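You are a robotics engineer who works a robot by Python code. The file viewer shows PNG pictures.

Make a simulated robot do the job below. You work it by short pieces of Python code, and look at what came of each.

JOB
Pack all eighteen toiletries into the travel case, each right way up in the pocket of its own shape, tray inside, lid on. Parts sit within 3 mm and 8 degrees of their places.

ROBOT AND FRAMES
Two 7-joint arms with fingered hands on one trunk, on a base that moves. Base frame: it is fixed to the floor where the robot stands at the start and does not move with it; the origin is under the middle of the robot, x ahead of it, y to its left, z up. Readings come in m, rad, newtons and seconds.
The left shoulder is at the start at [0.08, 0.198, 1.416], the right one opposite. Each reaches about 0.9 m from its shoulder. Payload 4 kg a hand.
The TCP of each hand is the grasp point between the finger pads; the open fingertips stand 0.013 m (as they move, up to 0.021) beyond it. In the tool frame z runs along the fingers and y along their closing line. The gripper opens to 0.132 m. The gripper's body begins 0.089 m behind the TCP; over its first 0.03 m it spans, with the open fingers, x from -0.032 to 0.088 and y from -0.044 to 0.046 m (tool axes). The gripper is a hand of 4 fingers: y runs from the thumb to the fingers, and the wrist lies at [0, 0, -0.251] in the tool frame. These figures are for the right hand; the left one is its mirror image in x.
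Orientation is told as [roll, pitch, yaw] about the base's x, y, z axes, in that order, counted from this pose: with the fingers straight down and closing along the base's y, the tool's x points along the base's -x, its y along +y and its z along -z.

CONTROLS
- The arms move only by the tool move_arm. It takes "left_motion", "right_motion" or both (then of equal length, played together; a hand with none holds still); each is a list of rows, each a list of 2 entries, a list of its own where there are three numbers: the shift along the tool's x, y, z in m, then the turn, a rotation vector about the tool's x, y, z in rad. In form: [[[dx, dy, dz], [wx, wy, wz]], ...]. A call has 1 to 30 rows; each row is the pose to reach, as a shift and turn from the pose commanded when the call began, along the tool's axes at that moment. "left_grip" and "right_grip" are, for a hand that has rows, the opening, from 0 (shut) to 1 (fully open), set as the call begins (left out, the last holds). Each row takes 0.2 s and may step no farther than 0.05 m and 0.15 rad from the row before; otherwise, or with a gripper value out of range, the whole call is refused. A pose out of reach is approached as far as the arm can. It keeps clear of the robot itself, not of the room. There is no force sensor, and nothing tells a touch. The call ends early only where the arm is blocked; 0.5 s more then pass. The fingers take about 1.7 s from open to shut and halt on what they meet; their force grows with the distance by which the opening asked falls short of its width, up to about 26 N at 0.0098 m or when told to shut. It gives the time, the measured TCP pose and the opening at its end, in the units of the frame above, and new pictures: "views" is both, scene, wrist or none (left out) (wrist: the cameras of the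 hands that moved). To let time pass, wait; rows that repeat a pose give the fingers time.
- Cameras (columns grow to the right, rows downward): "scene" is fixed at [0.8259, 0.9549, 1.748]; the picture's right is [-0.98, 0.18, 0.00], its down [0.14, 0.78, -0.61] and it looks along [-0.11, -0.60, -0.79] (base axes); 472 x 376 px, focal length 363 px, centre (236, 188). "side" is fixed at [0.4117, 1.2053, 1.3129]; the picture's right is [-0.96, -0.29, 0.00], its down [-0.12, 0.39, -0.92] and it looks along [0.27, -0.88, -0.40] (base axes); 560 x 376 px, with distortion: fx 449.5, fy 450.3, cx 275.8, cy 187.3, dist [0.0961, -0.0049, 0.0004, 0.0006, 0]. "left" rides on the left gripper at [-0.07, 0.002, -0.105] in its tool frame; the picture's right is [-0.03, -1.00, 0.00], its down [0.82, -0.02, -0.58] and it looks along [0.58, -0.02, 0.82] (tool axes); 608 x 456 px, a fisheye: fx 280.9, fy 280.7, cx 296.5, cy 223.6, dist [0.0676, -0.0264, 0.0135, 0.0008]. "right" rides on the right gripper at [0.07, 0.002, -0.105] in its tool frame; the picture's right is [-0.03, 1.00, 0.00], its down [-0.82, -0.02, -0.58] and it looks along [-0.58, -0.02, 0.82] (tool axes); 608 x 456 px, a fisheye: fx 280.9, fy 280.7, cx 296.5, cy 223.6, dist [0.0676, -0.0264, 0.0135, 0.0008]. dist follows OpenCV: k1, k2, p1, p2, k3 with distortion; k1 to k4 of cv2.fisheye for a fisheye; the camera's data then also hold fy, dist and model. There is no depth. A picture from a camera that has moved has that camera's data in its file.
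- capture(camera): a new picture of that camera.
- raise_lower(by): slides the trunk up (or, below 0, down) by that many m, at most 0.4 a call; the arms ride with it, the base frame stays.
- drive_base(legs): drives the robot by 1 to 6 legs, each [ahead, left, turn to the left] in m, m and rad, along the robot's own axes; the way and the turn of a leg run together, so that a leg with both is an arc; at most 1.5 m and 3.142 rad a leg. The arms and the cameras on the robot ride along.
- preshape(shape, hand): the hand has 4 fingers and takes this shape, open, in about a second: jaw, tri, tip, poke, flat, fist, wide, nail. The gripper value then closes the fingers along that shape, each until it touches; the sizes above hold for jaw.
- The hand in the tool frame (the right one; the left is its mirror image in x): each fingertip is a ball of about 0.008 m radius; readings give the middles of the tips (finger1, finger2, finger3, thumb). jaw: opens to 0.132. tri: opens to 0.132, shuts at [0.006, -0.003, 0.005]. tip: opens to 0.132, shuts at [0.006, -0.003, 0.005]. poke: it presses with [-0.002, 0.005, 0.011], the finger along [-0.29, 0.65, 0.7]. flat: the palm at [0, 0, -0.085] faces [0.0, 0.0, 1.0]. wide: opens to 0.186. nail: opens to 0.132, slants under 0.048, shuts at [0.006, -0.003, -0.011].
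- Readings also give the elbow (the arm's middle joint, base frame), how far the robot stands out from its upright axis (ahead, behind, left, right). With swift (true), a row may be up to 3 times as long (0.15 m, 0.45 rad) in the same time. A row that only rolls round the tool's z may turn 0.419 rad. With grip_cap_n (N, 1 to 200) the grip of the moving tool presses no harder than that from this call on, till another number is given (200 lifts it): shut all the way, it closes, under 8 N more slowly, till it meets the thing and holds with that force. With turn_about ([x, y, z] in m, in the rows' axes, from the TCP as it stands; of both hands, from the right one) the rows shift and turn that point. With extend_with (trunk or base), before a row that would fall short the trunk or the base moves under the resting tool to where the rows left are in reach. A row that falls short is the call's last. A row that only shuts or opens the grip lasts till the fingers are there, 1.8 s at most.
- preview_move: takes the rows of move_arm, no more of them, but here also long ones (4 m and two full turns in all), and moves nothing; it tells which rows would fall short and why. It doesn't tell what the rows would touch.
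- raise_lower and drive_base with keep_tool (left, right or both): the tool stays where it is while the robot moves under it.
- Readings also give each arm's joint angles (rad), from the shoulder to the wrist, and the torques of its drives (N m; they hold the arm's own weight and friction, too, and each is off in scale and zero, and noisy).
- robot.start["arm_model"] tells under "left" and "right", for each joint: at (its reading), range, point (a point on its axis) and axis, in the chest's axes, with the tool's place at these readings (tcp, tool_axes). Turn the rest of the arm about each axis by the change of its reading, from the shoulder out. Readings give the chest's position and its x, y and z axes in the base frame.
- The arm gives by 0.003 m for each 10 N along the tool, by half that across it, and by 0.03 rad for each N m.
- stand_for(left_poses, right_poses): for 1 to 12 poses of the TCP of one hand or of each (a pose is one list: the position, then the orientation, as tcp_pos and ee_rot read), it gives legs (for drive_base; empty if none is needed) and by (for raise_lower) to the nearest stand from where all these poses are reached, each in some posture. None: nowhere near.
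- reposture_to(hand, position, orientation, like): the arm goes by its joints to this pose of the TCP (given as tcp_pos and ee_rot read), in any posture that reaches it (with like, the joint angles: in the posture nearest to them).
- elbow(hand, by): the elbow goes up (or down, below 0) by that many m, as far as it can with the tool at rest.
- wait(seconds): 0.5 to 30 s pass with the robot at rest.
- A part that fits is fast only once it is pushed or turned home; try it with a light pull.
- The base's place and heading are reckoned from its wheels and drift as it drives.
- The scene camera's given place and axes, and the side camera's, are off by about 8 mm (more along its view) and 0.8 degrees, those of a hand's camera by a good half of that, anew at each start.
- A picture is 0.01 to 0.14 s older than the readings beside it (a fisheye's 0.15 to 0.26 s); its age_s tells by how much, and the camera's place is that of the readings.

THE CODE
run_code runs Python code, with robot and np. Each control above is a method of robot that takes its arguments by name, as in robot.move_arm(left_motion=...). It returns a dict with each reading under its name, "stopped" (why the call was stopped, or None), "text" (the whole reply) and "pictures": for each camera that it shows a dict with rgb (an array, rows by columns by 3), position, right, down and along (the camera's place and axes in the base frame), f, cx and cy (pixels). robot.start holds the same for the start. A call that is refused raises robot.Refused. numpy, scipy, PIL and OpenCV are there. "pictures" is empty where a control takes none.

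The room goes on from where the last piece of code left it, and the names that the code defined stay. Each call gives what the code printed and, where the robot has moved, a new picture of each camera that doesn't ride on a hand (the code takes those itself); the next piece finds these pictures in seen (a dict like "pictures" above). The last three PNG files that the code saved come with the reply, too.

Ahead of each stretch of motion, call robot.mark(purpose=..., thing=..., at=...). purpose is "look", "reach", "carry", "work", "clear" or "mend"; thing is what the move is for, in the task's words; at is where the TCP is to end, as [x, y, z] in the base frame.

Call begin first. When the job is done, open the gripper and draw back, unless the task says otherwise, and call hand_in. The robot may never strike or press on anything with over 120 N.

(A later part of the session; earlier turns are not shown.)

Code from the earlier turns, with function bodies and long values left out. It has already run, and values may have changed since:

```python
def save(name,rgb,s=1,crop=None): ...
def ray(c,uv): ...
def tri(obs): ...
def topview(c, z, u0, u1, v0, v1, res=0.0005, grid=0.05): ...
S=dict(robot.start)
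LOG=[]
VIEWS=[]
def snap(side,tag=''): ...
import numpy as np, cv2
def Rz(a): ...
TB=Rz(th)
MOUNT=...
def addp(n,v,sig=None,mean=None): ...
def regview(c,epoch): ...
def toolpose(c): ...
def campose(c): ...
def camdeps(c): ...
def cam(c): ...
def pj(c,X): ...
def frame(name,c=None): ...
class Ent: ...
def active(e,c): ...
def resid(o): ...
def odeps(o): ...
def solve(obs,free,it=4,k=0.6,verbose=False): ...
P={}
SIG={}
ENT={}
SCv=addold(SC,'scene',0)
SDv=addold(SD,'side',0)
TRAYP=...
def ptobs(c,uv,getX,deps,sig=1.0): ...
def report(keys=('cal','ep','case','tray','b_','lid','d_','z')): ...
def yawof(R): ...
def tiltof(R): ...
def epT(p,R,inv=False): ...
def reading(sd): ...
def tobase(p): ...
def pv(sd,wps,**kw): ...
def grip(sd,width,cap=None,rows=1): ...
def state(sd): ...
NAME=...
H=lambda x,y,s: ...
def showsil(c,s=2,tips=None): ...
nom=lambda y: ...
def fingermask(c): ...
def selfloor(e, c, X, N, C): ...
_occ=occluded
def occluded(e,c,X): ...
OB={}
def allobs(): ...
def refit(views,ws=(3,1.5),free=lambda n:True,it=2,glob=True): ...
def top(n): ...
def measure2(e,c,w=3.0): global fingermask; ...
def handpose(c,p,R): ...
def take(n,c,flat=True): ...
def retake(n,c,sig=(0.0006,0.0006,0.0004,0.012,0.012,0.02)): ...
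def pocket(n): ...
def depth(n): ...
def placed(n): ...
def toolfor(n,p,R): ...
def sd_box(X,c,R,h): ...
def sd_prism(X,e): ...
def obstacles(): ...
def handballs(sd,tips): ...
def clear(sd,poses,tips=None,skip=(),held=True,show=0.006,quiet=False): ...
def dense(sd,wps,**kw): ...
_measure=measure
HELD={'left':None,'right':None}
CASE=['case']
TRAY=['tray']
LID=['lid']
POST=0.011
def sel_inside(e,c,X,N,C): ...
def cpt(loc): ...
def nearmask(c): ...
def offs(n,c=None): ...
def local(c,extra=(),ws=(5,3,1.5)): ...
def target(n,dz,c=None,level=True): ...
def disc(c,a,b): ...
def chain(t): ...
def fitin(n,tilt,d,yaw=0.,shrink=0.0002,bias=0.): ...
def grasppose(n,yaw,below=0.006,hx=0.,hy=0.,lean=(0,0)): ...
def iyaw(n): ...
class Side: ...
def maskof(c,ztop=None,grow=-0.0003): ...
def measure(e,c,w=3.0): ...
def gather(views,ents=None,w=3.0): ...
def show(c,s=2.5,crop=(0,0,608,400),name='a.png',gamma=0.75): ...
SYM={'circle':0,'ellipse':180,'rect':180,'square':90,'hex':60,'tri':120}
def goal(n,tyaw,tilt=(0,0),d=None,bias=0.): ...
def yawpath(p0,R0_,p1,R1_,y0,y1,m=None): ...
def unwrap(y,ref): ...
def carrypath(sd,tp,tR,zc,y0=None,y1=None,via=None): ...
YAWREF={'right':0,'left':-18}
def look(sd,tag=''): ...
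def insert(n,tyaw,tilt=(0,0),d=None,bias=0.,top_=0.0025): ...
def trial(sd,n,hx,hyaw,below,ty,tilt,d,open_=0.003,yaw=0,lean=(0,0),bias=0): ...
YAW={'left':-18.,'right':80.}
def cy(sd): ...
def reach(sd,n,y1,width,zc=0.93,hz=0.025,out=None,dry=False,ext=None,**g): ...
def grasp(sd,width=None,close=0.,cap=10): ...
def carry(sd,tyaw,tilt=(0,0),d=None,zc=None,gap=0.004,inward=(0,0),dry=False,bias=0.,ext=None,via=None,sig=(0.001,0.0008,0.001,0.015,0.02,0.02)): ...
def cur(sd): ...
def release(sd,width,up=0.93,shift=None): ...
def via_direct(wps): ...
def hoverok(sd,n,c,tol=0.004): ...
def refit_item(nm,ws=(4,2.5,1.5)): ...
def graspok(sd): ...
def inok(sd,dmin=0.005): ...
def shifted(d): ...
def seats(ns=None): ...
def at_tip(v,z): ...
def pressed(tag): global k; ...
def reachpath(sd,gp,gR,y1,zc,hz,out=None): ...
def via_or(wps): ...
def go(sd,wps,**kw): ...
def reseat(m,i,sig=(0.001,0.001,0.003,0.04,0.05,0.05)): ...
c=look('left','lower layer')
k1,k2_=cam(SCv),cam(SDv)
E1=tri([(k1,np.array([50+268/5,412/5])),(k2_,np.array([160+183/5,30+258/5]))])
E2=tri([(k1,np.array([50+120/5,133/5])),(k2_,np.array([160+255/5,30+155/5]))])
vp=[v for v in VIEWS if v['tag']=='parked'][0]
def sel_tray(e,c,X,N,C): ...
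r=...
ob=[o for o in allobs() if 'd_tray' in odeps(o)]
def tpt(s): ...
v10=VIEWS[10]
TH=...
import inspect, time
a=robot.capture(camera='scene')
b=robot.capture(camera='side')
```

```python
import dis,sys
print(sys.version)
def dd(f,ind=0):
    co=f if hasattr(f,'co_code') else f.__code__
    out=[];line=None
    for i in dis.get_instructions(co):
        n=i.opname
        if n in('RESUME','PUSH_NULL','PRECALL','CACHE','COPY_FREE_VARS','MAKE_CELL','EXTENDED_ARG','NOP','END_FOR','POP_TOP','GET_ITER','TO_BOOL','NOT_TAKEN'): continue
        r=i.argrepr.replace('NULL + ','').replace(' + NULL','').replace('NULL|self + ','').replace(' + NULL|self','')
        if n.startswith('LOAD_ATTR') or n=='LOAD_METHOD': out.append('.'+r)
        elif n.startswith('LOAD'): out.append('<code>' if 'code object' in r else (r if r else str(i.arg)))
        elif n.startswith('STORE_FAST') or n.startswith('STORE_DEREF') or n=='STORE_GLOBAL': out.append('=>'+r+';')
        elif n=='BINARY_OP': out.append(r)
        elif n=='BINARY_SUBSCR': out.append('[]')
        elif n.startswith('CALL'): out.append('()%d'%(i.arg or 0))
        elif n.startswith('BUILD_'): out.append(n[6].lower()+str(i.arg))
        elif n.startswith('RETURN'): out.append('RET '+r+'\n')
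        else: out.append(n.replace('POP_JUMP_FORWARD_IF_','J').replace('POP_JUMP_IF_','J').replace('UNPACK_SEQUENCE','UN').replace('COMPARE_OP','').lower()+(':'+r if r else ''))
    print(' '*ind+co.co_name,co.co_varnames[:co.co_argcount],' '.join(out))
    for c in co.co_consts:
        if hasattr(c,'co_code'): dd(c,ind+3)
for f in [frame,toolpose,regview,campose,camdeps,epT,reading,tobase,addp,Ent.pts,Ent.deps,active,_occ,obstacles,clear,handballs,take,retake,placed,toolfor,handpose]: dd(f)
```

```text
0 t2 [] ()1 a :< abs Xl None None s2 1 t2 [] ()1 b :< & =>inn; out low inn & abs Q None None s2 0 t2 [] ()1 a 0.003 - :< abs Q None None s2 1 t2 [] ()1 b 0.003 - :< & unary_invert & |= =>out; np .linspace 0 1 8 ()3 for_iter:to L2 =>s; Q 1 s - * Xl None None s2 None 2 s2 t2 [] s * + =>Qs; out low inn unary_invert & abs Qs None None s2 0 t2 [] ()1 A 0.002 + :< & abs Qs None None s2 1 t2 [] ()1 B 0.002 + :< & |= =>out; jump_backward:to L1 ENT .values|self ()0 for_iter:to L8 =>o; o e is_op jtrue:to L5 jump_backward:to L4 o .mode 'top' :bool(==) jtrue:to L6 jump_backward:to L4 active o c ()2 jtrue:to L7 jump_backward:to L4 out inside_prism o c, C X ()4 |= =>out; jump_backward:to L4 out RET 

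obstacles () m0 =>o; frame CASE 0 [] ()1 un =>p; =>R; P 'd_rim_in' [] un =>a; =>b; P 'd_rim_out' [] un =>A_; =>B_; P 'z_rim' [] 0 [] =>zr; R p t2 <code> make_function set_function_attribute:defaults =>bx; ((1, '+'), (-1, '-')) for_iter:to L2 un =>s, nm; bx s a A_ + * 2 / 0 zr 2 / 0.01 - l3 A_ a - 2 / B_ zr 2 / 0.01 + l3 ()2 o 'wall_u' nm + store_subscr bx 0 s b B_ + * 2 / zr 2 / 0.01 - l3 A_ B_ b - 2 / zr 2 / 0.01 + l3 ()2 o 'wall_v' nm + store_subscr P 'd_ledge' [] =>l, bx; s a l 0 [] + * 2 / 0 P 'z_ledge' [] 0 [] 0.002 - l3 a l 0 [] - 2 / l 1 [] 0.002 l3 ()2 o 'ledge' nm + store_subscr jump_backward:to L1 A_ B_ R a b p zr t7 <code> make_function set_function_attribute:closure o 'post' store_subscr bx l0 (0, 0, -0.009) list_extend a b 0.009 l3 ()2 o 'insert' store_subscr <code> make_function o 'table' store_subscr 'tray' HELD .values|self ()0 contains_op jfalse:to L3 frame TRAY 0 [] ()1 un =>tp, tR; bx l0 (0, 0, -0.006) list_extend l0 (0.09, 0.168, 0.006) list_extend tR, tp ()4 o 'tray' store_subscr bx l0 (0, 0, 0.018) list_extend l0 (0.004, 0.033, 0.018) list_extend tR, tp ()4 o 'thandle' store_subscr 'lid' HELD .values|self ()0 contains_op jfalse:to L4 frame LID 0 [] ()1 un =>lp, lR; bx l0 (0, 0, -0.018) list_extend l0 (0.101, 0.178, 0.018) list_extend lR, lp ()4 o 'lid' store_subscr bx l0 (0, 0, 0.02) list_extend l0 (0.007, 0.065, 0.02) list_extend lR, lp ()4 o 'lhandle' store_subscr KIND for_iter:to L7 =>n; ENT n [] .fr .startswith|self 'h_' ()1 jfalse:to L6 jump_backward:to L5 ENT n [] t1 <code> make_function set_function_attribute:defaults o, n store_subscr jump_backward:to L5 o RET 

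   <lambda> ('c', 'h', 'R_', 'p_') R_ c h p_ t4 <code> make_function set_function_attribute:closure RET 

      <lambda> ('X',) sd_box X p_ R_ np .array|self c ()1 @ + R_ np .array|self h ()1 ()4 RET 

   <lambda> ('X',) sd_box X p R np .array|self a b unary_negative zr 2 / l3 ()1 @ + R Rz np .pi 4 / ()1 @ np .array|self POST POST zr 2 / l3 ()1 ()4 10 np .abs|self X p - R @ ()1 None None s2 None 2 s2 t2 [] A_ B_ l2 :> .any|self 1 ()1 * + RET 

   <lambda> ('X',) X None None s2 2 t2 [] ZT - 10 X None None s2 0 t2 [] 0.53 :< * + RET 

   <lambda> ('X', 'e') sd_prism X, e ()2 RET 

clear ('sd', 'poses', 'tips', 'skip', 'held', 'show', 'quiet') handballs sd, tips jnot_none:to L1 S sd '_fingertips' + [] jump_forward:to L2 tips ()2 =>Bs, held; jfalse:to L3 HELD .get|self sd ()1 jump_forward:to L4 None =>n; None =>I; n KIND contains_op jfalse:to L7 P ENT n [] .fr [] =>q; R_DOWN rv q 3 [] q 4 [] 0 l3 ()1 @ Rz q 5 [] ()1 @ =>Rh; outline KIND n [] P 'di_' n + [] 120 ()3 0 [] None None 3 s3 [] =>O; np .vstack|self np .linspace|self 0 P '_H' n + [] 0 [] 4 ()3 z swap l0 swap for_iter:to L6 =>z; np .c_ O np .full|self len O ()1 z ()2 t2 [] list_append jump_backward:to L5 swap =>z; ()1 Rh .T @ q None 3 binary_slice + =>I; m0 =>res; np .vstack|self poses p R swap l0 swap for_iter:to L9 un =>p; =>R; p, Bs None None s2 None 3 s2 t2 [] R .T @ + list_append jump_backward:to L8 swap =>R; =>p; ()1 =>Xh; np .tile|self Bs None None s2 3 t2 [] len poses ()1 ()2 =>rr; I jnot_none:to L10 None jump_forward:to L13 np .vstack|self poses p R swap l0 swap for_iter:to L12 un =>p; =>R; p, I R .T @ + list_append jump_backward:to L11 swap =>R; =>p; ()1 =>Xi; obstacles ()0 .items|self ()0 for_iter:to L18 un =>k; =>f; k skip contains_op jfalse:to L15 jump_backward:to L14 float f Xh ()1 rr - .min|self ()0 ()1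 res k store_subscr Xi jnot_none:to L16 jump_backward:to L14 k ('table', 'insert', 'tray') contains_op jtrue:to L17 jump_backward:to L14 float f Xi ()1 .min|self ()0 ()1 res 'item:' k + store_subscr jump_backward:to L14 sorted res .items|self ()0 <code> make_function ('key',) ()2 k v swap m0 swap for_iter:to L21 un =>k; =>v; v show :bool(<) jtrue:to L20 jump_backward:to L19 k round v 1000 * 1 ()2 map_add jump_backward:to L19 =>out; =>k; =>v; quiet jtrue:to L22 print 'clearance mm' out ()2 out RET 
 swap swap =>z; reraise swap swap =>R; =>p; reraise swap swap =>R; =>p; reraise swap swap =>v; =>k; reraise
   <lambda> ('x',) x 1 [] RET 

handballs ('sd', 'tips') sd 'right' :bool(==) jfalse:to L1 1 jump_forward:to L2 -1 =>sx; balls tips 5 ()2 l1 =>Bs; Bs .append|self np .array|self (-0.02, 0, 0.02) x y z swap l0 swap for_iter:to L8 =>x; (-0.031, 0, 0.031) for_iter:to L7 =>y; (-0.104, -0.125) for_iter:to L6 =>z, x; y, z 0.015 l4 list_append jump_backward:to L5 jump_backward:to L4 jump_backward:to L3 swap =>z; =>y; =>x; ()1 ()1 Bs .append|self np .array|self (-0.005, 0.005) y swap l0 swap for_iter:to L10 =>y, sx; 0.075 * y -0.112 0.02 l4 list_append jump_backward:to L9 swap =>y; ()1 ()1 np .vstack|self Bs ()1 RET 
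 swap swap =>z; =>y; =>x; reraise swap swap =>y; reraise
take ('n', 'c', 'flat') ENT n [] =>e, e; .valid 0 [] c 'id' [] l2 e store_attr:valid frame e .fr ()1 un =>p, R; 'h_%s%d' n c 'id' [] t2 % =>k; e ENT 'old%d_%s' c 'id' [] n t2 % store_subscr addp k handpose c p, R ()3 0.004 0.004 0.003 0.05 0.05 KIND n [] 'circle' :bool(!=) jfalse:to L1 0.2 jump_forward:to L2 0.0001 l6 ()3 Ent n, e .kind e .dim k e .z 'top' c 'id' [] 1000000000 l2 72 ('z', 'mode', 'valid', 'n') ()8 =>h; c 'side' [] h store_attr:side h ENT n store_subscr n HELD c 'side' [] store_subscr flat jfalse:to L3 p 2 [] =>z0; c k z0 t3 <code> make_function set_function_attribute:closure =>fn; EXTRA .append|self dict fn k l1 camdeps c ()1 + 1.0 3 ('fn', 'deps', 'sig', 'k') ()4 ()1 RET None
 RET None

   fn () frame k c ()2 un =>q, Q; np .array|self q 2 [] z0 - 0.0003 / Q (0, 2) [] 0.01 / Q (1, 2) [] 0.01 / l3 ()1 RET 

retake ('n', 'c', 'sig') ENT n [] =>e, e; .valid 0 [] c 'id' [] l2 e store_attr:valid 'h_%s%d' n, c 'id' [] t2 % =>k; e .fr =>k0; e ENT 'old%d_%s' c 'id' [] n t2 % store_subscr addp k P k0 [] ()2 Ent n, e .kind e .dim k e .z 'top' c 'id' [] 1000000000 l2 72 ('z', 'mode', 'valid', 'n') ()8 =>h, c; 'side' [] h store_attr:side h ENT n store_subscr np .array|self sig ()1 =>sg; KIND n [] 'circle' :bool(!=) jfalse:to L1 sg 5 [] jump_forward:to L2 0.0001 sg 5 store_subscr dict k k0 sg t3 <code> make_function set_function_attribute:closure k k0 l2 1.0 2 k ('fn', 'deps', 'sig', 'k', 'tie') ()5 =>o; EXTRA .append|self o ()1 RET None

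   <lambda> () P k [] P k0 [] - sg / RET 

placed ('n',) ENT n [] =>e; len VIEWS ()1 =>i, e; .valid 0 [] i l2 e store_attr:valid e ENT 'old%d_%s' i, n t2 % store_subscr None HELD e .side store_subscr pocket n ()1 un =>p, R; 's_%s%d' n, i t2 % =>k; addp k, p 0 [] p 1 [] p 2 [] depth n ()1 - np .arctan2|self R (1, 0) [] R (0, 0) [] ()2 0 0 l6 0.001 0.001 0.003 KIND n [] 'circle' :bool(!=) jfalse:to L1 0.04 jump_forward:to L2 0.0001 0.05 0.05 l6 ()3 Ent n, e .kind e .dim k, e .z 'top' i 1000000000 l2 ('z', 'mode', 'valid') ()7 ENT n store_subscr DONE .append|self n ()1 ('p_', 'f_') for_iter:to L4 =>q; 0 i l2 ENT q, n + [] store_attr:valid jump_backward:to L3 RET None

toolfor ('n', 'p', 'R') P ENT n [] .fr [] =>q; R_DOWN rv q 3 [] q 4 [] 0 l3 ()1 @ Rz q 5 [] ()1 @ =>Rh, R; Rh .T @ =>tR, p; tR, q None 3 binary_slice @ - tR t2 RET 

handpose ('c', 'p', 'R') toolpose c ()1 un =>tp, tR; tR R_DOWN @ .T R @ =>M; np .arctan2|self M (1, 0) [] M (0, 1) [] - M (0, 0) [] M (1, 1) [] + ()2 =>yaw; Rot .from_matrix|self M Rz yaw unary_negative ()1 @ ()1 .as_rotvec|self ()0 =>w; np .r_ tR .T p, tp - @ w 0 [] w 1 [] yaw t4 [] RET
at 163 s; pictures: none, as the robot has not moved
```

```python
for f in [_measure,measure2,gather,resid,odeps,solve,ENT['rim_out'].sel,ENT['rim_in'].sel,grip,Side.__init__]: dd(f)
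print([k for k in dir(Side) if not k.startswith('__')])
print(VIEWS[-1]['rd'],VIEWS[-1]['T0'],VIEWS[-1]['cm'])
print([ (k,P[k]) for k in P if k.startswith(('cal','arm','mount','m_','ep'))])
```

```text
ne None s2 None -4 s2 t2 [] - D None None s2 2 -2 s2 t2 store_subscr e .mode 'pocket' :bool(==) jfalse:to L5 D .mean|self 2 ()1 =>g; jump_forward:to L7 e .mode 'line' :bool(==) jfalse:to L6 getattr e 'pol' None ()3 jnone:to L6 D np .array e .pol float ()2 @ =>g; jump_forward:to L7 np .linalg .norm|self D 2 ('axis',) ()2 1.73 / =>g; None =>col; e .mode 'top' :bool(==) jfalse:to L10 X .mean|self 0 ()1 =>cen; np .concatenate (0.85, 0.75, 0.6, 0.4) s swap l0 swap for_iter:to L9 =>s; cen X cen - s * + list_append jump_backward:to L8 swap =>s; ()1 =>Q; np .tile ok 4 ()2 =>o4; np .median sample c proj k Q ()2 o4 [] None [] ()2 0 [] 0 ()2 =>col; l0 =>idx; l0 =>off; np .where ok ()1 0 [] for_iter:to L29 =>i; g i [] =>gi; np .arange 12 len ts ()1 12 - ()2 =>j; j gi j [] gi j 1 - [] :>= gi j [] gi j 1 + [] :> & gi j [] e .mode 'pocket' :bool(==) jfalse:to L12 10 jump_forward:to L13 3.5 :> & [] =>pk; e .mode 'pocket' :bool(==) jfalse:to L19 pk q swap l0 swap for_iter:to L18 =>q; I i q 8 + 0 t3 [] I i q 8 + 2 t3 [] 15 + :bool(>) jtrue:to L15 jump_backward:to L14 I i q 8 + 1 t3 [] 0.72 I i q 8 + 0 t3 [] * :bool(>) jtrue:to L16 jump_backward:to L14 I i q 8 + 0 t3 [] 100 :bool(>) jtrue:to L17 jump_backward:to L14 q list_append jump_backward:to L14 =>pk; =>q; e .mode 'top' :bool(==) jfalse:to L23 pk q swap l0 swap for_iter:to L22 =>q; np .linalg .norm|self I i q 7 - t2 [] col - ()1 max 12 0.33 np .linalg .norm|self I i q 7 + t2 [] col - ()1 * ()2 :bool(<) jtrue:to L21 jump_backward:to L20 q list_append jump_backward:to L20 =>pk; =>q; len pk ()1 0 :bool(==) jfalse:to L24 jump_backward:to L11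 np .array pk ()1 =>pk; e .mode 'top' :bool(!=) jfalse:to L25 pk np .argmax gi pk [] np .exp -0.5 ts pk [] w / 2 ** * ()1 * ()1 [] jump_forward:to L26 pk np .argmin abs ts pk [] 0.5 + ()1 ()1 [] =>q; gi q 1 - [] 2 gi q [] * - gi q 1 + [] + =>den; ts q [] den 0 :bool(<) jfalse:to L27 0.125 gi q 1 - [] gi q 1 + [] - * den / jump_forward:to L28 0 + =>t; idx .append|self i ()1 off .append|self t ()1 jump_backward:to L11 len idx ()1 4 :bool(<) jfalse:to L30 RET None
 np .array idx ()1 =>idx; np .array off ()1 =>off; np .linalg .norm|self np .diff u 0 ('axis',) ()2 1 ('axis',) ()2 =>L; np .median L ()1 =>sp; dict e, c idx u idx [] off None None s2 None t2 [] n idx [] * + n idx [] 0.35 np .sqrt max 1 3.0 sp / ()2 ()1 * e .mode 'pocket' :bool(==) jfalse:to L31 1 * ('e', 'c', 'idx', 'm', 'n', 'sig') ()6 RET 
 1.4 * ('e', 'c', 'idx', 'm', 'n', 'sig') ()6 RET 
 swap swap =>s; reraise swap swap =>q; reraise swap swap =>q; reraise
measure2 ('e', 'c', 'w') e .fr .startswith|self 'h_' ()1 jfalse:to L1 nearmask =>fingermask; _measure e, c w ()3 _fm =>fingermask; RET 
 push_exc_info _fm =>fingermask; reraise copy pop_except reraise
gather ('views', 'ents', 'w') l0 =>out; views for_iter:to L12 =>c; list ents jnone:to L2 ents jump_forward:to L3 ENT .values|self ()0 ()1 for_iter:to L11 =>e; active e, c ()2 jtrue:to L5 jump_backward:to L4 e .mode 'none' :bool(!=) jtrue:to L6 jump_backward:to L4 measure e, c w ()3 =>o; o jfalse:to L7 out .append|self o ()1 e .mode 'top' :bool(==) jtrue:to L8 jump_backward:to L4 o jtrue:to L9 jump_backward:to L4 measure Side e ()1 c, w ()3 =>o; o jtrue:to L10 jump_backward:to L4 out .append|self o ()1 jump_backward:to L4 jump_backward:to L1 out RET 

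resid ('o',) 'fn' o contains_op jfalse:to L1 o 'fn' [] ()0 RET 
 o 'e' [] .pts|self o 'c' [] ()1 un =>X, _; pj o 'c' [] X, o 'idx' [] [] ()2 o 'm' [] - o 'n' [] * .sum|self 1 ()1 P o 'e' [] .bias [] 0 [] + RET 

odeps ('o',) 'fn' o contains_op jfalse:to L1 o 'deps' [] RET 
 o 'e' [] .deps|self ()0 camdeps o 'c' [] ()1 + RET 

solve ('obs', 'free', 'it', 'k', 'verbose') set <code> make_function obs ()0 ()1 =>used; P n swap l0 swap for_iter:to L4 =>n, n; used contains_op jtrue:to L2 jump_backward:to L1 free n ()1 jtrue:to L3 jump_backward:to L1 n list_append jump_backward:to L1 =>names; =>n; m0 =>ofs; 0 =>N; names for_iter:to L6 =>n, N; ofs, n store_subscr N len P n [] ()1 += =>N; jump_backward:to L5 range it ()1 for_iter:to L24 =>_; np .eye N ()1 100.0 * =>H; np .zeros N ()1 =>g; names for_iter:to L11 =>n; n PRI contains_op jfalse:to L9 PRI n [] un =>m, s; ofs, n [] np .arange len m ()1 ()1 + =>i, H; i, i t2 copy copy [] 1 s 2 ** / += swap swap store_subscr g, i copy copy [] P n [] m - s 2 ** / += swap swap store_subscr n .startswith|self 'b_' ()1 jtrue:to L10 jump_backward:to L8 H, ofs n [] ofs, n [] t2 copy copy [] 99.999 -= swap swap store_subscr jump_backward:to L8 obs for_iter:to L21 =>o; dict .fromkeys|self odeps o ()1 ()1 d swap l0 swap for_iter:to L15 =>d; d ofs contains_op jtrue:to L14 jump_backward:to L13 d list_append jump_backward:to L13 =>ds; =>d; ds jtrue:to L16 jump_backward:to L12 resid o ()1 =>r; l0 =>J; l0 =>ii; ds for_iter:to L20 =>d; range len P d [] ()1 ()1 for_iter:to L19 =>j; P d [] j copy copy [] 1e-06 += swap swap store_subscr J .append|self resid o ()1 r - 1e-06 / ()1 P d [] j copy copy [] 1e-06 -= swap swap store_subscr ii .append|self ofs d [] j + ()1 jump_backward:to L18 jump_backward:to L17 np .array J ()1 =>J; o .get|self 'k' k ()2 =>kk; 1 1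 r kk / 2 ** + / o 'sig' [] 2 ** / =>w; H np .ix_ ii ii ()2 copy copy [] J w * J .T @ += swap swap store_subscr g ii copy copy [] J w * r @ += swap swap store_subscr jump_backward:to L12 np .linalg .solve|self H, g ()2 unary_negative =>dx; names for_iter:to L23 =>n; P n copy copy [] dx ofs, n [] ofs, n [] len P n [] ()1 + binary_slice += swap swap store_subscr jump_backward:to L22 jump_backward:to L7 np .linalg .inv|self H ()1 =>Cv; names for_iter:to L26 =>n; np .sqrt np .diag Cv ()1 ofs, n [] ofs, n [] len P n [] ()1 + binary_slice ()1 SIG n store_subscr jump_backward:to L25 np .concatenate obs o swap l0 swap for_iter:to L29 =>o; 'e' o contains_op jtrue:to L28 jump_backward:to L27 resid o ()1 list_append jump_backward:to L27 swap =>o; copy jtrue:to L30 np .zeros 1 ()1 l1 ()1 =>r; len r ()1 float np .median abs r ()1 ()1 ()1 t2 RET 
 swap swap =>n; reraise swap swap =>d; reraise swap swap =>o; reraise
   <genexpr> ('.0',) RET 
 .0 for_iter:to L4 =>o; odeps o ()1 for_iter:to L3 =>d, d; yield_value jump_backward:to L2 jump_backward:to L1 RET None
 ()3 reraise
<lambda> ('e', 'c', 'X', 'N', 'C') C, X - N * .sum|self 1 ()1 -0.01 :< np .linalg .norm|self C, X - 1 ('axis',) ()2 0.4 :< & RET 

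<lambda> ('e', 'c', 'X', 'N', 'C') C, X - N * .sum|self 1 ()1 -0.01 :< np .linalg .norm|self C, X - 1 ('axis',) ()2 0.4 :< & RET 

grip ('sd', 'width', 'cap', 'rows') sd '_motion' + l0 (0, 0, 0) list_extend l0 (0, 0, 0) list_extend l2 l1 rows * sd '_grip' + float np .clip|self width 0.132 / 0 1 ()3 ()1 m2 =>A_; cap jfalse:to L1 cap, A_ 'grip_cap_n' store_subscr upd robot .move_arm () m0 A_ dict_merge ()1 ()1 =>r; None LASTV sd store_subscr r RET 

__init__ ('s', 'e') e, s store_attr:e 's_' e .name + s store_attr:name e .fr s store_attr:fr e .kind s store_attr:kind e .dim s store_attr:dim e .z s store_attr:z getattr e 'side' None ()3 s store_attr:side RET None

['bias', 'deps', 'geo', 'loc', 'mode', 'pts', 'sel', 'valid']
(array([0.7677, 0.1131, 0.9553]), array([[-0.3144,  0.9493,  0.0003],
       [ 0.9493,  0.3144, -0.0041],
       [-0.004 , -0.001 , -1.    ]])) (array([ 0.7643, -0.1346,  0.9551]), array([[ 0.001 ,  1.    , -0.0009],
       [ 1.    , -0.001 , -0.0031],
       [-0.0031, -0.0009, -1.    ]])) (array([0.7677, 0.1141, 0.9548]), array([[-0.3151,  0.9491, -0.    ],
       [ 0.9491,  0.3151, -0.0024],
       [-0.0022, -0.0008, -1.    ]]))
[('cal_left', array([ 0.0034, -0.0008, -0.0027,  0.0014,  0.0077,  0.0001])), ('arm_left', array([ 0., -0.,  0., -0.,  0., -0.])), ('cal_right', array([-0.0041, -0.0044,  0.0036, -0.0018,  0.0019,  0.0053])), ('arm_right', array([-0.,  0.,  0.,  0.,  0.,  0.])), ('cal_scene', array([-0.0065,  0.0064,  0.0074, -0.0107,  0.0178, -0.0046])), ('cal_side', array([-0.0043,  0.0011, -0.0003,  0.0066,  0.0055,  0.0004])), ('ep1', array([ 0.,  0.,  0.,  0., -0.,  0.])), ('ep0', array([-0.0025, -0.0001, -0.    , -0.0001,  0.0001,  0.0024]))]
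at 163 s; pictures: none, as the robot has not moved
```

```python
for f in [frame,toolpose,regview,campose,camdeps,epT,reading,tobase,addp,Ent.pts,Ent.deps,active,Side.deps,Side.pts]: dd(f)
print(measure is measure2, measure.__code__.co_firstlineno)
```

```text
frame ('name', 'c') P name [] =>q; name .startswith|self 'h_' ()1 jfalse:to L1 toolpose c ()1 un =>p, R; p, R q None 3 binary_slice @ + R R_DOWN @ rv q 3 [] q 4 [] 0 l3 ()1 @ Rz q 5 [] ()1 @ t2 RET 
 len q ()1 6 :bool(==) jfalse:to L2 q None 3 binary_slice rv q 4 [] q 5 [] 0 l3 ()1 Rz q 3 [] ()1 @ t2 RET 
 q None 3 binary_slice Rz q 3 [] ()1 t2 RET 

toolpose ('c',) c 'T0' [] un =>p, R; P 'v%d' c 'id' [] % [] =>d; P 'ep%d' c 'epoch' [] % [] =>e; P 'arm_' c 'side' [] + [] =>b; p, d None 3 binary_slice + b None 3 binary_slice + =>p; rv d 3 None binary_slice b 3 None binary_slice + ()1 R @ =>R; np .any e ()1 jfalse:to L1 rv e 3 None binary_slice ()1 =>Re; np .array l0 (0.7, 0, 0.85) list_extend ()1 =>o, Re; p, o - @ o + e None 3 binary_slice + =>p, Re; R @ =>R; p, R t2 RET 

regview ('c', 'epoch') epoch, c 'epoch' store_subscr c 'side' [] =>sd, c; 'rgb' [] .astype|self np .float32 ()1 c 'img' store_subscr sd MOUNT contains_op jfalse:to L1 pose sd, c 'S' [] ()2 un =>p, R; MOUNT sd [] un =>mp, mR; orth camR c ()1 .T mR @ ()1 =>R2, c; 'position' [] R2, mp @ - =>p2; p, R t2 c 'rd' store_subscr p2, R2 t2 c 'cm' store_subscr TB .T W_RD p * 1 W_RD - p2 * + @ TB .T orth W_RD R * 1 W_RD - R2 * + ()1 @ t2 c 'T0' store_subscr addp 'v%d' c 'id' [] % np .zeros 6 ()1 VSIG ()3 RET None
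 RET None

campose ('c',) c 'side' [] =>sd; sd MOUNT contains_op jfalse:to L1 toolpose c ()1 un =>p, R; mount sd ()1 un =>mp, mR; p, R mp @ + mR, R .T @ t2 RET 
 P 'cal_' sd + [] =>k; TB .T c 'position' [] @ k None 3 binary_slice + rv k 3 None binary_slice ()1 orth camR c ()1 ()1 @ TB @ t2 RET 

camdeps ('c',) c 'side' [] =>sd; sd MOUNT contains_op jfalse:to L1 'cal_' sd + 'v%d' c 'id' [] % 'ep%d' c 'epoch' [] % 'arm_' sd + l4 RET 
 'cal_' sd + l1 RET 

epT ('p', 'R', 'inv') P 'ep%d' EPOCH % [] =>e; rv e 3 None binary_slice ()1 =>Re; np .array|self l0 (0.7, 0, 0.85) list_extend ()1 =>o; inv jfalse:to L1 Re .T p, o - e None 3 binary_slice - @ o + Re .T R @ t2 RET 
 Re, p o - @ o + e None 3 binary_slice + Re, R @ t2 RET 

reading ('sd',) pose sd ()1 un =>p, R; P 'arm_' sd + [] =>b; epT TB .T p @ b None 3 binary_slice + rv b 3 None binary_slice ()1 TB .T @ R @ ()2 RET 

tobase ('p',) TB epT np .array|self p float ()2 np .eye|self 3 ()1 True ()3 0 [] @ .round|self 4 ()1 x swap l0 swap for_iter:to L2 =>x; float x ()1 list_append jump_backward:to L1 swap =>x; RET 
 swap swap =>x; reraise
addp ('n', 'v', 'sig', 'mean') np .array v float ()2 .reshape|self -1 ()1 P n store_subscr sig jnone:to L3 mean jnot_none:to L1 P n [] .copy|self ()0 jump_forward:to L2 np .array mean float ()2 np .ones len P n [] ()1 ()1 np .array sig float ()2 * t2 PRI n store_subscr RET None
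 RET None

pts ('s', 'c') outline s .kind P s .dim [] s .n ()3 un =>X, N; Rz s .yaw0 ()1 None 2 s2 None 2 s2 t2 [] =>R, X; R .T @ =>X, N; R .T @ =>N; s .loc jfalse:to L1 X P s .loc [] + =>X; s .z jfalse:to L2 P s .z [] 0 [] jump_forward:to L3 0.0 =>z; frame s .fr c ()2 un =>p, Rf; np .c_ X np .full len X ()1 z ()2 t2 [] Rf .T @ p + np .c_ N np .zeros len N ()1 ()1 t2 [] Rf .T @ t2 RET 

deps ('s',) s .dim s .fr s .loc s .z s .bias t5 k swap l0 swap for_iter:to L3 =>k, k; jtrue:to L2 jump_backward:to L1 k list_append jump_backward:to L1 swap =>k; RET 
 swap swap =>k; reraise
active ('e', 'c') e .valid 0 [] c 'id' [] swap copy :bool(<=) jfalse:to L1 e .valid 1 [] :bool(<) jtrue:to L2 RET False
 RET False
 e .fr .startswith|self 'h_' ()1 jfalse:to L3 e .side c 'side' [] :bool(!=) jfalse:to L3 RET False
 RET True

deps ('s',) s .dim s .fr s .z 'b_line' 'capx' l5 RET 

pts ('s', 'c') s .geo|self c ()1 None 2 binary_slice RET 

False 29
at 163 s; pictures: none, as the robot has not moved
```

```python
c=VIEWS[53]
show(c,2.5,name='a.png')
save('b.png',(255*(c['rgb']/255.)**.75).astype(np.uint8),2.5,(0,0,608,400))
state('left'); state('right'); print(S.keys()); print({k:S[k] for k in S if 'chest' in k or 'base' in k or 'trunk' in k or 'stand' in k})
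print(S['text'])
```

```text
left t 162.5 p [ 0.7642 -0.1358  0.9551] yaw -90.06 tilt [0.12 0.27] w 0.0436 q [-0.513, -0.215, 1.377, 0.478, 0.668, -2.005, 1.494]
   tips [[-0.0177, 0.0293, 0.0047], [0.0175, 0.0295, 0.005], [0.0183, -0.029, 0.0047], [-0.0181, -0.0282, 0.0052]]
right t 162.5 p [ 0.6165 -0.5315  0.9985] yaw 79.92 tilt [-0.06 -0.34] w 0.0487 q [0.592, -0.234, 1.426, 0.569, 2.377, 2.187, -1.499]
   tips [[0.0183, 0.0336, 0.005], [-0.0178, 0.0322, 0.0056], [-0.0183, -0.0316, 0.0049], [0.0182, -0.0326, 0.0043]]
dict_keys(['stopped', 'text', 't', 'left_tcp_pos', 'left_ee_rot', 'left_width', 'left_shape', 'left_fingertips', 'left_joint angles', 'left_joint torques', 'left_elbow', 'right_tcp_pos', 'right_ee_rot', 'right_width', 'right_shape', 'right_fingertips', 'right_joint angles', 'right_joint torques', 'right_elbow', 'trunk travel left (down, up)', 'robot x, y, heading', 'stands out', 'chest position', 'chest axes', 'pictures', 'arm_model', "right joints allow a turn about the tool's z of", "left joints allow a turn about the tool's z of", 'stopped in row 9 (left hand)'])
{'trunk travel left (down, up)': [-0.834, 0.006], 'stands out': [0.536, 0.275, 0.29, 0.538], 'chest position': [0.305, 0.1278, 1.4209], 'chest axes': [[1.0, 0.0053, -0.0019], [-0.0053, 1.0, 0.001], [0.0019, -0.001, 1.0]]}
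t: 162.5
left_tcp_pos: [0.7677, 0.1131, 0.9553]
left_ee_rot: [-0.001, -0.004, -1.251]
left_width: 0.0436
left_shape: jaw
left_fingertips: [[-0.0177, 0.0293, 0.0047], [0.0175, 0.0295, 0.005], [0.0183, -0.029, 0.0047], [-0.0181, -0.0282, 0.0052]]
left_joint angles: [-0.513, -0.215, 1.377, 0.478, 0.668, -2.005, 1.494]
left_joint torques: [0.06, 13.49, 17.35, 7.56, -0.04, 0.14, 0.04]
left_elbow: [0.4966, 0.2614, 1.2211]
right_tcp_pos: [0.7527, -0.3097, 0.9985]
right_ee_rot: [-0.006, 0.0, 1.716]
right_width: 0.0487
right_shape: jaw
right_fingertips: [[0.0183, 0.0336, 0.005], [-0.0178, 0.0322, 0.0056], [-0.0183, -0.0316, 0.0049], [0.0182, -0.0326, 0.0043]]
right_joint angles: [0.592, -0.234, 1.426, 0.569, 2.377, 2.187, -1.499]
right_joint torques: [-0.28, 9.25, 13.64, 7.29, -0.02, 0.06, 0.02]
right_elbow: [0.4918, -0.1402, 1.2301]
left joints allow a turn about the tool's z of: [4.712, -1.571]
trunk travel left (down, up): [-0.834, 0.006]
robot x, y, heading: [0.303, 0.1286, 0.005]
stands out: [0.536, 0.275, 0.29, 0.538]
chest position: [0.305, 0.1278, 1.4209]
chest axes: [[1.0, 0.0053, -0.0019], [-0.0053, 1.0, 0.001], [0.0019, -0.001, 1.0]]
at 163 s; pictures: a.png, b.png
```

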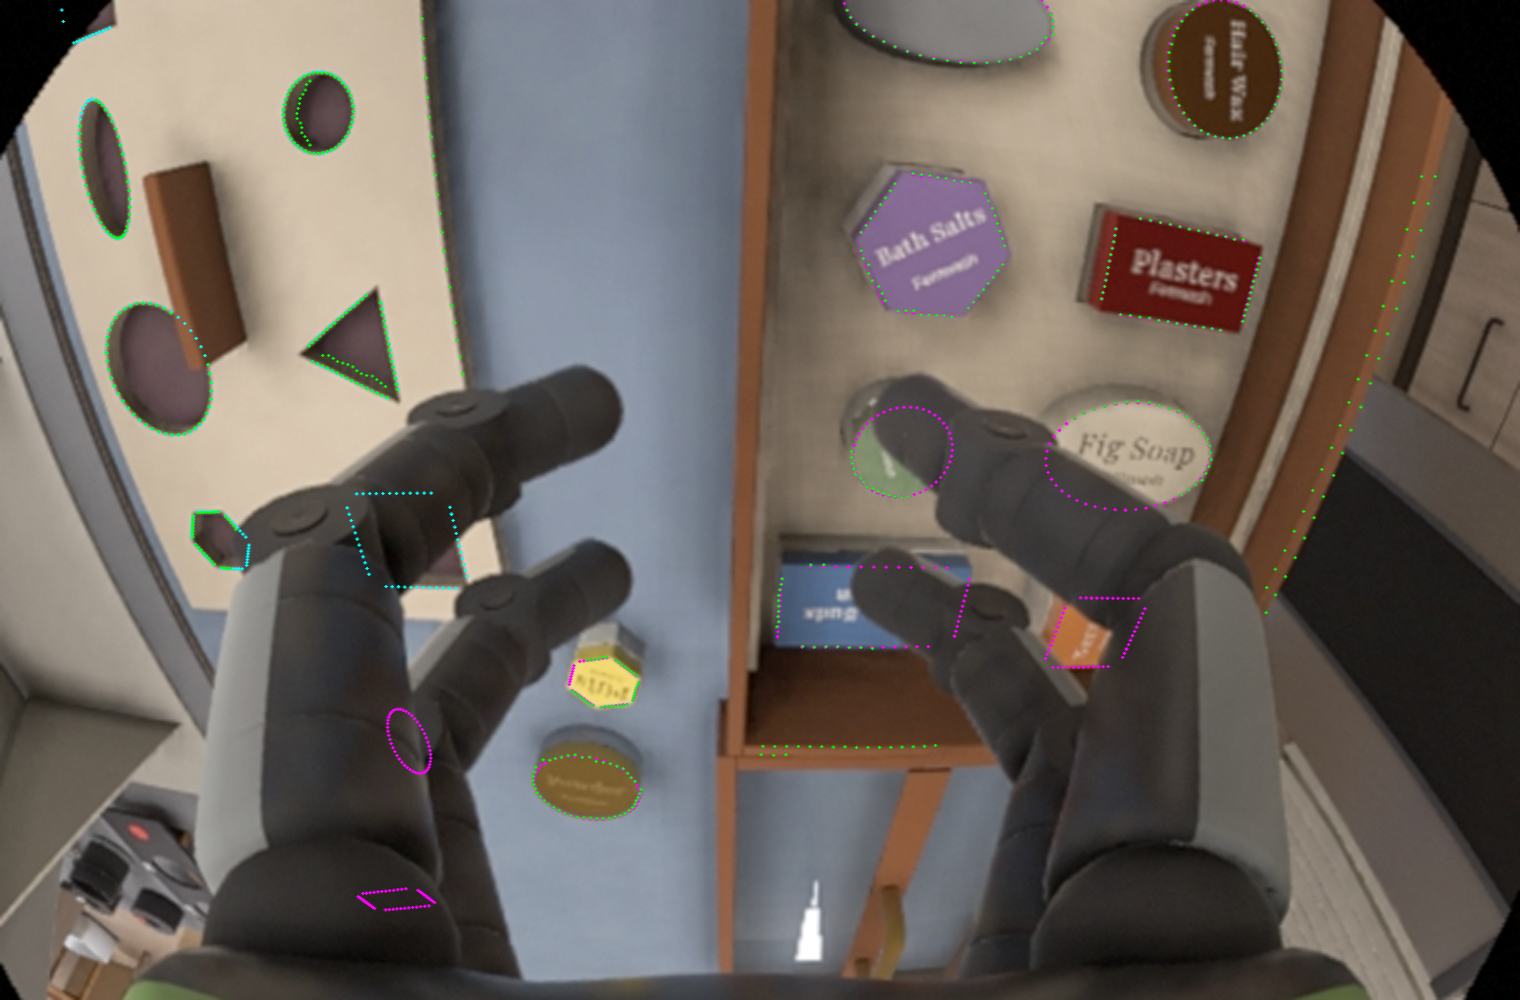

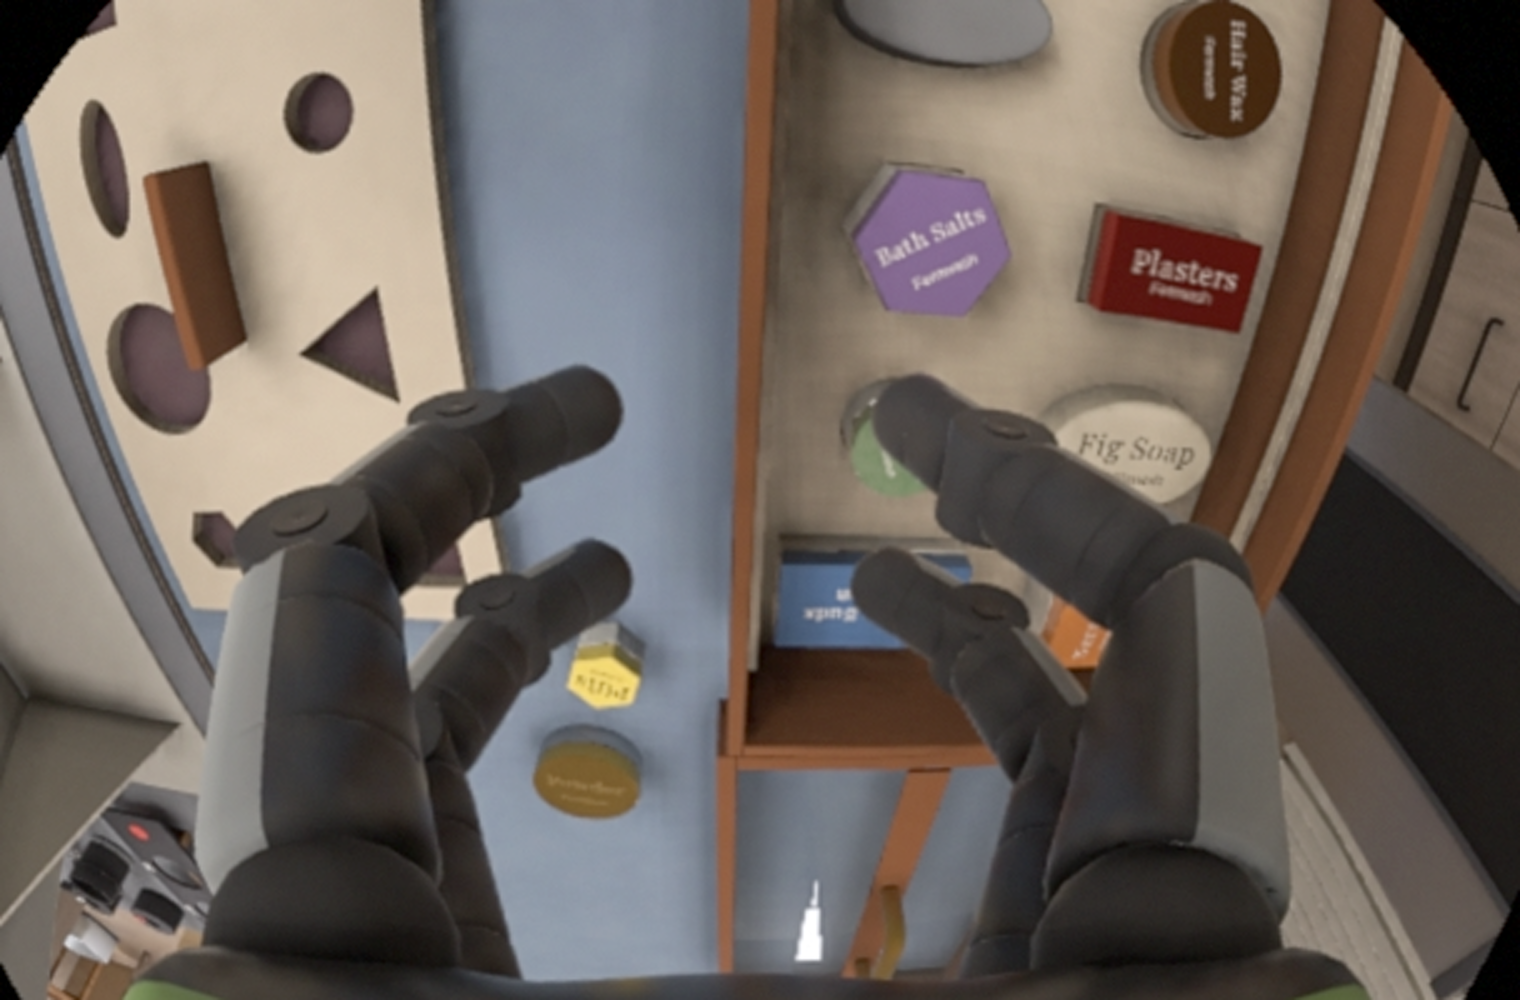

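```python
so=np.array([l['stands out'] for l in LOG if 'stands out' in l]); print(so.min(0), robot.start['stands out'], so[:4])
print(robot.start['text'][:1500])
print([ (v['id'],v['side'],v['tag']) for v in VIEWS[:12]])
print([(l['t'],l['robot x, y, heading']) for l in LOG[:6]])
ims=[]
for k in ('scene','side'):
    if k in robot.start['pictures']: ims.append(robot.start['pictures'][k]['rgb'])
save('a.png',(255*(np.hstack(ims)/255.)**.6).astype(np.uint8),1.8)
```

```text
[0.454 0.275 0.275 0.281] [0.454, 0.275, 0.458, 0.312] [[0.456 0.275 0.459 0.312]
 [0.541 0.275 0.458 0.29 ]
 [0.543 0.275 0.458 0.29 ]
 [0.542 0.275 0.458 0.29 ]]
t: 0.0
left_tcp_pos: [0.3592, 0.3754, 1.0346]
left_ee_rot: [0.002, -0.002, -0.001]
left_width: 0.132
left_shape: jaw
left_fingertips: [[-0.0182, 0.0734, 0.0041], [0.0177, 0.0741, 0.0058], [0.0184, -0.0739, 0.0046], [-0.0174, -0.0738, 0.0052]]
left_joint angles: [0.564, -0.707, 1.494, 1.204, 1.096, -2.639, 2.101]
left_joint torques: [0.46, 7.09, 15.7, 6.92, 0.0, 0.11, 0.09]
left_elbow: [0.1111, 0.2156, 1.1919]
right_tcp_pos: [0.3881, 0.0326, 1.0354]
right_ee_rot: [0.0, 0.0, 0.0]
right_width: 0.132
right_shape: jaw
right_fingertips: [[0.0188, 0.074, 0.0052], [-0.0183, 0.0745, 0.0049], [-0.0183, -0.0738, 0.0054], [0.019, -0.0741, 0.0061]]
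right_joint angles: [-0.644, -0.34, 1.211, 1.185, 1.868, 2.838, 0.941]
right_joint torques: [-0.38, 7.26, 12.71, 7.24, 0.0, 0.08, 0.02]
right_elbow: [0.1551, -0.1404, 1.1778]
trunk travel left (down, up): [-0.826, 0.014]
robot x, y, heading: [0.0017, -0.0027, 0.001]
stands out: [0.454, 0.275, 0.458, 0.312]
chest position: [0.0014, 0.0011, 1.4157]
chest axes: [[1.0, 0.0, -0.0013], [0.0, 1.0, -0.0008], [0.0013, 0.0008, 1.0]]
[(0, 'left', 'arrive'), (1, 'right', 'arrive'), (2, 'scene', 'start'), (3, 'side', 'start'), (4, 'right', 'start'), (5, 'left', 'start'), (6, 'right', 'hover ground'), (7, 'right', 'grasp ground'), (8, 'right', 'over ground'), (9, 'right', 'in ground'), (10, 'right', 'hover teal'), (11, 'right', 'grasp teal')]
[(3.6, [0.3031, 0.1286, 0.005]), (6.0, [0.303, 0.1286, 0.005]), (7.4, [0.303, 0.1286, 0.005]), (9.5, [0.303, 0.1286, 0.005]), (11.8, [0.303, 0.1286, 0.005]), (13.1, [0.303, 0.1286, 0.005])]
at 163 s; pictures: a.png
```

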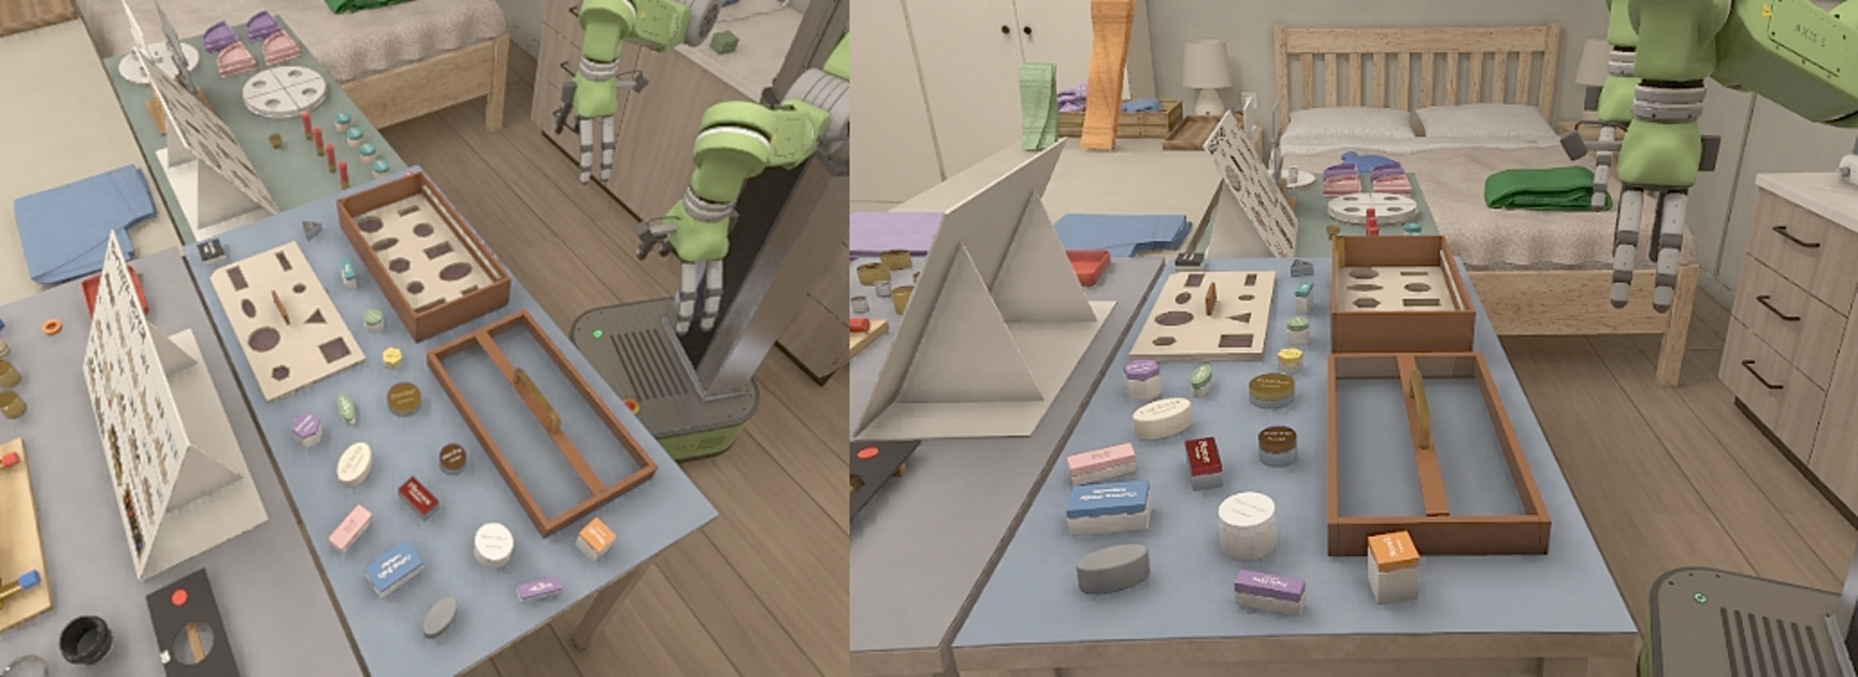

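```python
th=np.arctan2(TB[1,0],TB[0,0])
def basepose():
    x,y,h=S['robot x, y, heading']; p,R=epT(TB.T@np.array([x,y,0.]),TB.T@Rz(h)); return np.r_[p[:2],0],Rz(np.arctan2(R[1,0],R[0,0]))
def afterleg(b,leg,s=1.):
    a,l,t=np.array(leg)*s; p,R=b
    d=np.array([a,l,0.]) if abs(t)<1e-6 else np.array([(a*np.sin(t)-l*(1-np.cos(t)))/t,(a*(1-np.cos(t))+l*np.sin(t))/t,0])
    return p+R@d,R@Rz(t)
def ride(pose_,b0,b1):
    M=b1[1]@b0[1].T; return b1[0]+M@(pose_[0]-b0[0]),M@pose_[1]
def shoulders(b): return {'left':(b[0]+b[1]@[0.08,0.198,0])[:2],'right':(b[0]+b[1]@[0.08,-0.198,0])[:2]}
def polar(b,sd,p):
    d=np.array(p[:2])-shoulders(b)[sd]; return round(float(np.hypot(*d)),3),round(float(np.degrees(np.arctan2(d[1],d[0])-np.arctan2(b[1][1,0],b[1][0,0]))),1)
def pvat(b,sd,wps):
    b0=basepose(); return pv(sd,[ride(w,b,b0) for w in wps])
# column: front-left edge from the two fixed cameras
sc=dict(a['pictures']['scene'],side='scene'); sdv=dict(b['pictures']['side'],side='side')
def vplane(c,uv):
    k=cam(c); d=ray(k,uv)[0]; return k['position'][:2],d[:2]/np.linalg.norm(d[:2])
def meet(l1,l2):
    t=np.linalg.solve(np.c_[l1[1],-l2[1]],l2[0]-l1[0]); return l1[0]+t[0]*l1[1]
b0=basepose(); print('base',b0[0],np.degrees(np.arctan2(b0[1][1,0],b0[1][0,0])),shoulders(b0))
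for u1,u2 in [((1092,480),(1192,560)),((1045,480),(1172,560)),((1020,480),(1160,560))]:
    q=meet(vplane(sc,H(*u1,3)),vplane(sdv,H(*u2,2.5))); print(q,(b0[1].T@(np.r_[q,0]-b0[0]))[:2])
LEG=[0.14,0.0,0.12]; bF=afterleg(b0,LEG); print('F',bF[0],shoulders(bF))
for sd in('left','right'): print(sd,'rides to',ride(cur(sd),b0,bF)[0],yawof(ride(cur(sd),b0,bF)[1]))
print('leg in robot axes',[(afterleg(b0,LEG,s)[1].T@(np.array([0.57,-0.40,0])-afterleg(b0,LEG,s)[0]))[:2] for s in(0,.5,1)])
print(polar(bF,'left',P['tray']),polar(bF,'right',P['i_black']))
# easel corners drawn into the fixed pictures
E_top=np.array([0.9925,-0.466,1.024]); E_foot=np.array([0.84,-0.48,0.78])
for c,s,nm,crop in((sc,6,'a.png',(50,0,230,170)),(sdv,7,'b.png',(160,40,300,170))):
    im=cv2.resize((255*(c['rgb']/255.)**.7).astype(np.uint8),None,fx=s,fy=s,interpolation=cv2.INTER_CUBIC)
    for X in [E_top*t+E_foot*(1-t) for t in np.linspace(0,1,9)]+[np.array([0.57,-0.4,z]) for z in(0.822,)]:
        q=(pj(c,X)[0]+.5)*s; cv2.circle(im,(int(q[0]),int(q[1])),3,(255,0,0),-1)
    save(nm,im,1,tuple(np.array(crop)*s))
```

```text
base [0.3281 0.0264 0.    ] -18.113521101354575 {'left': array([0.4657, 0.1897]), 'right': array([ 0.3426, -0.1867])}
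[0.2843 0.0935] [-0.0625  0.0502]
[0.2604 0.0104] [-0.0593 -0.0363]
[ 0.248 -0.039] [-0.0558 -0.087 ]
F [ 0.4635 -0.0091  0.    ] {'left': array([0.5805, 0.1695]), 'right': array([ 0.5033, -0.2189])}
left rides to [ 0.9159 -0.1178  0.9551] -83.18154366399547
right rides to [ 0.8165 -0.5284  0.9985] 86.79505139508308
leg in robot axes [array([ 0.3625, -0.33  ]), array([ 0.2721, -0.3491]), array([ 0.1807, -0.3627])]
(0.507, -31.2) (0.549, -7.5)
at 163 s; pictures: a.png, b.png
```

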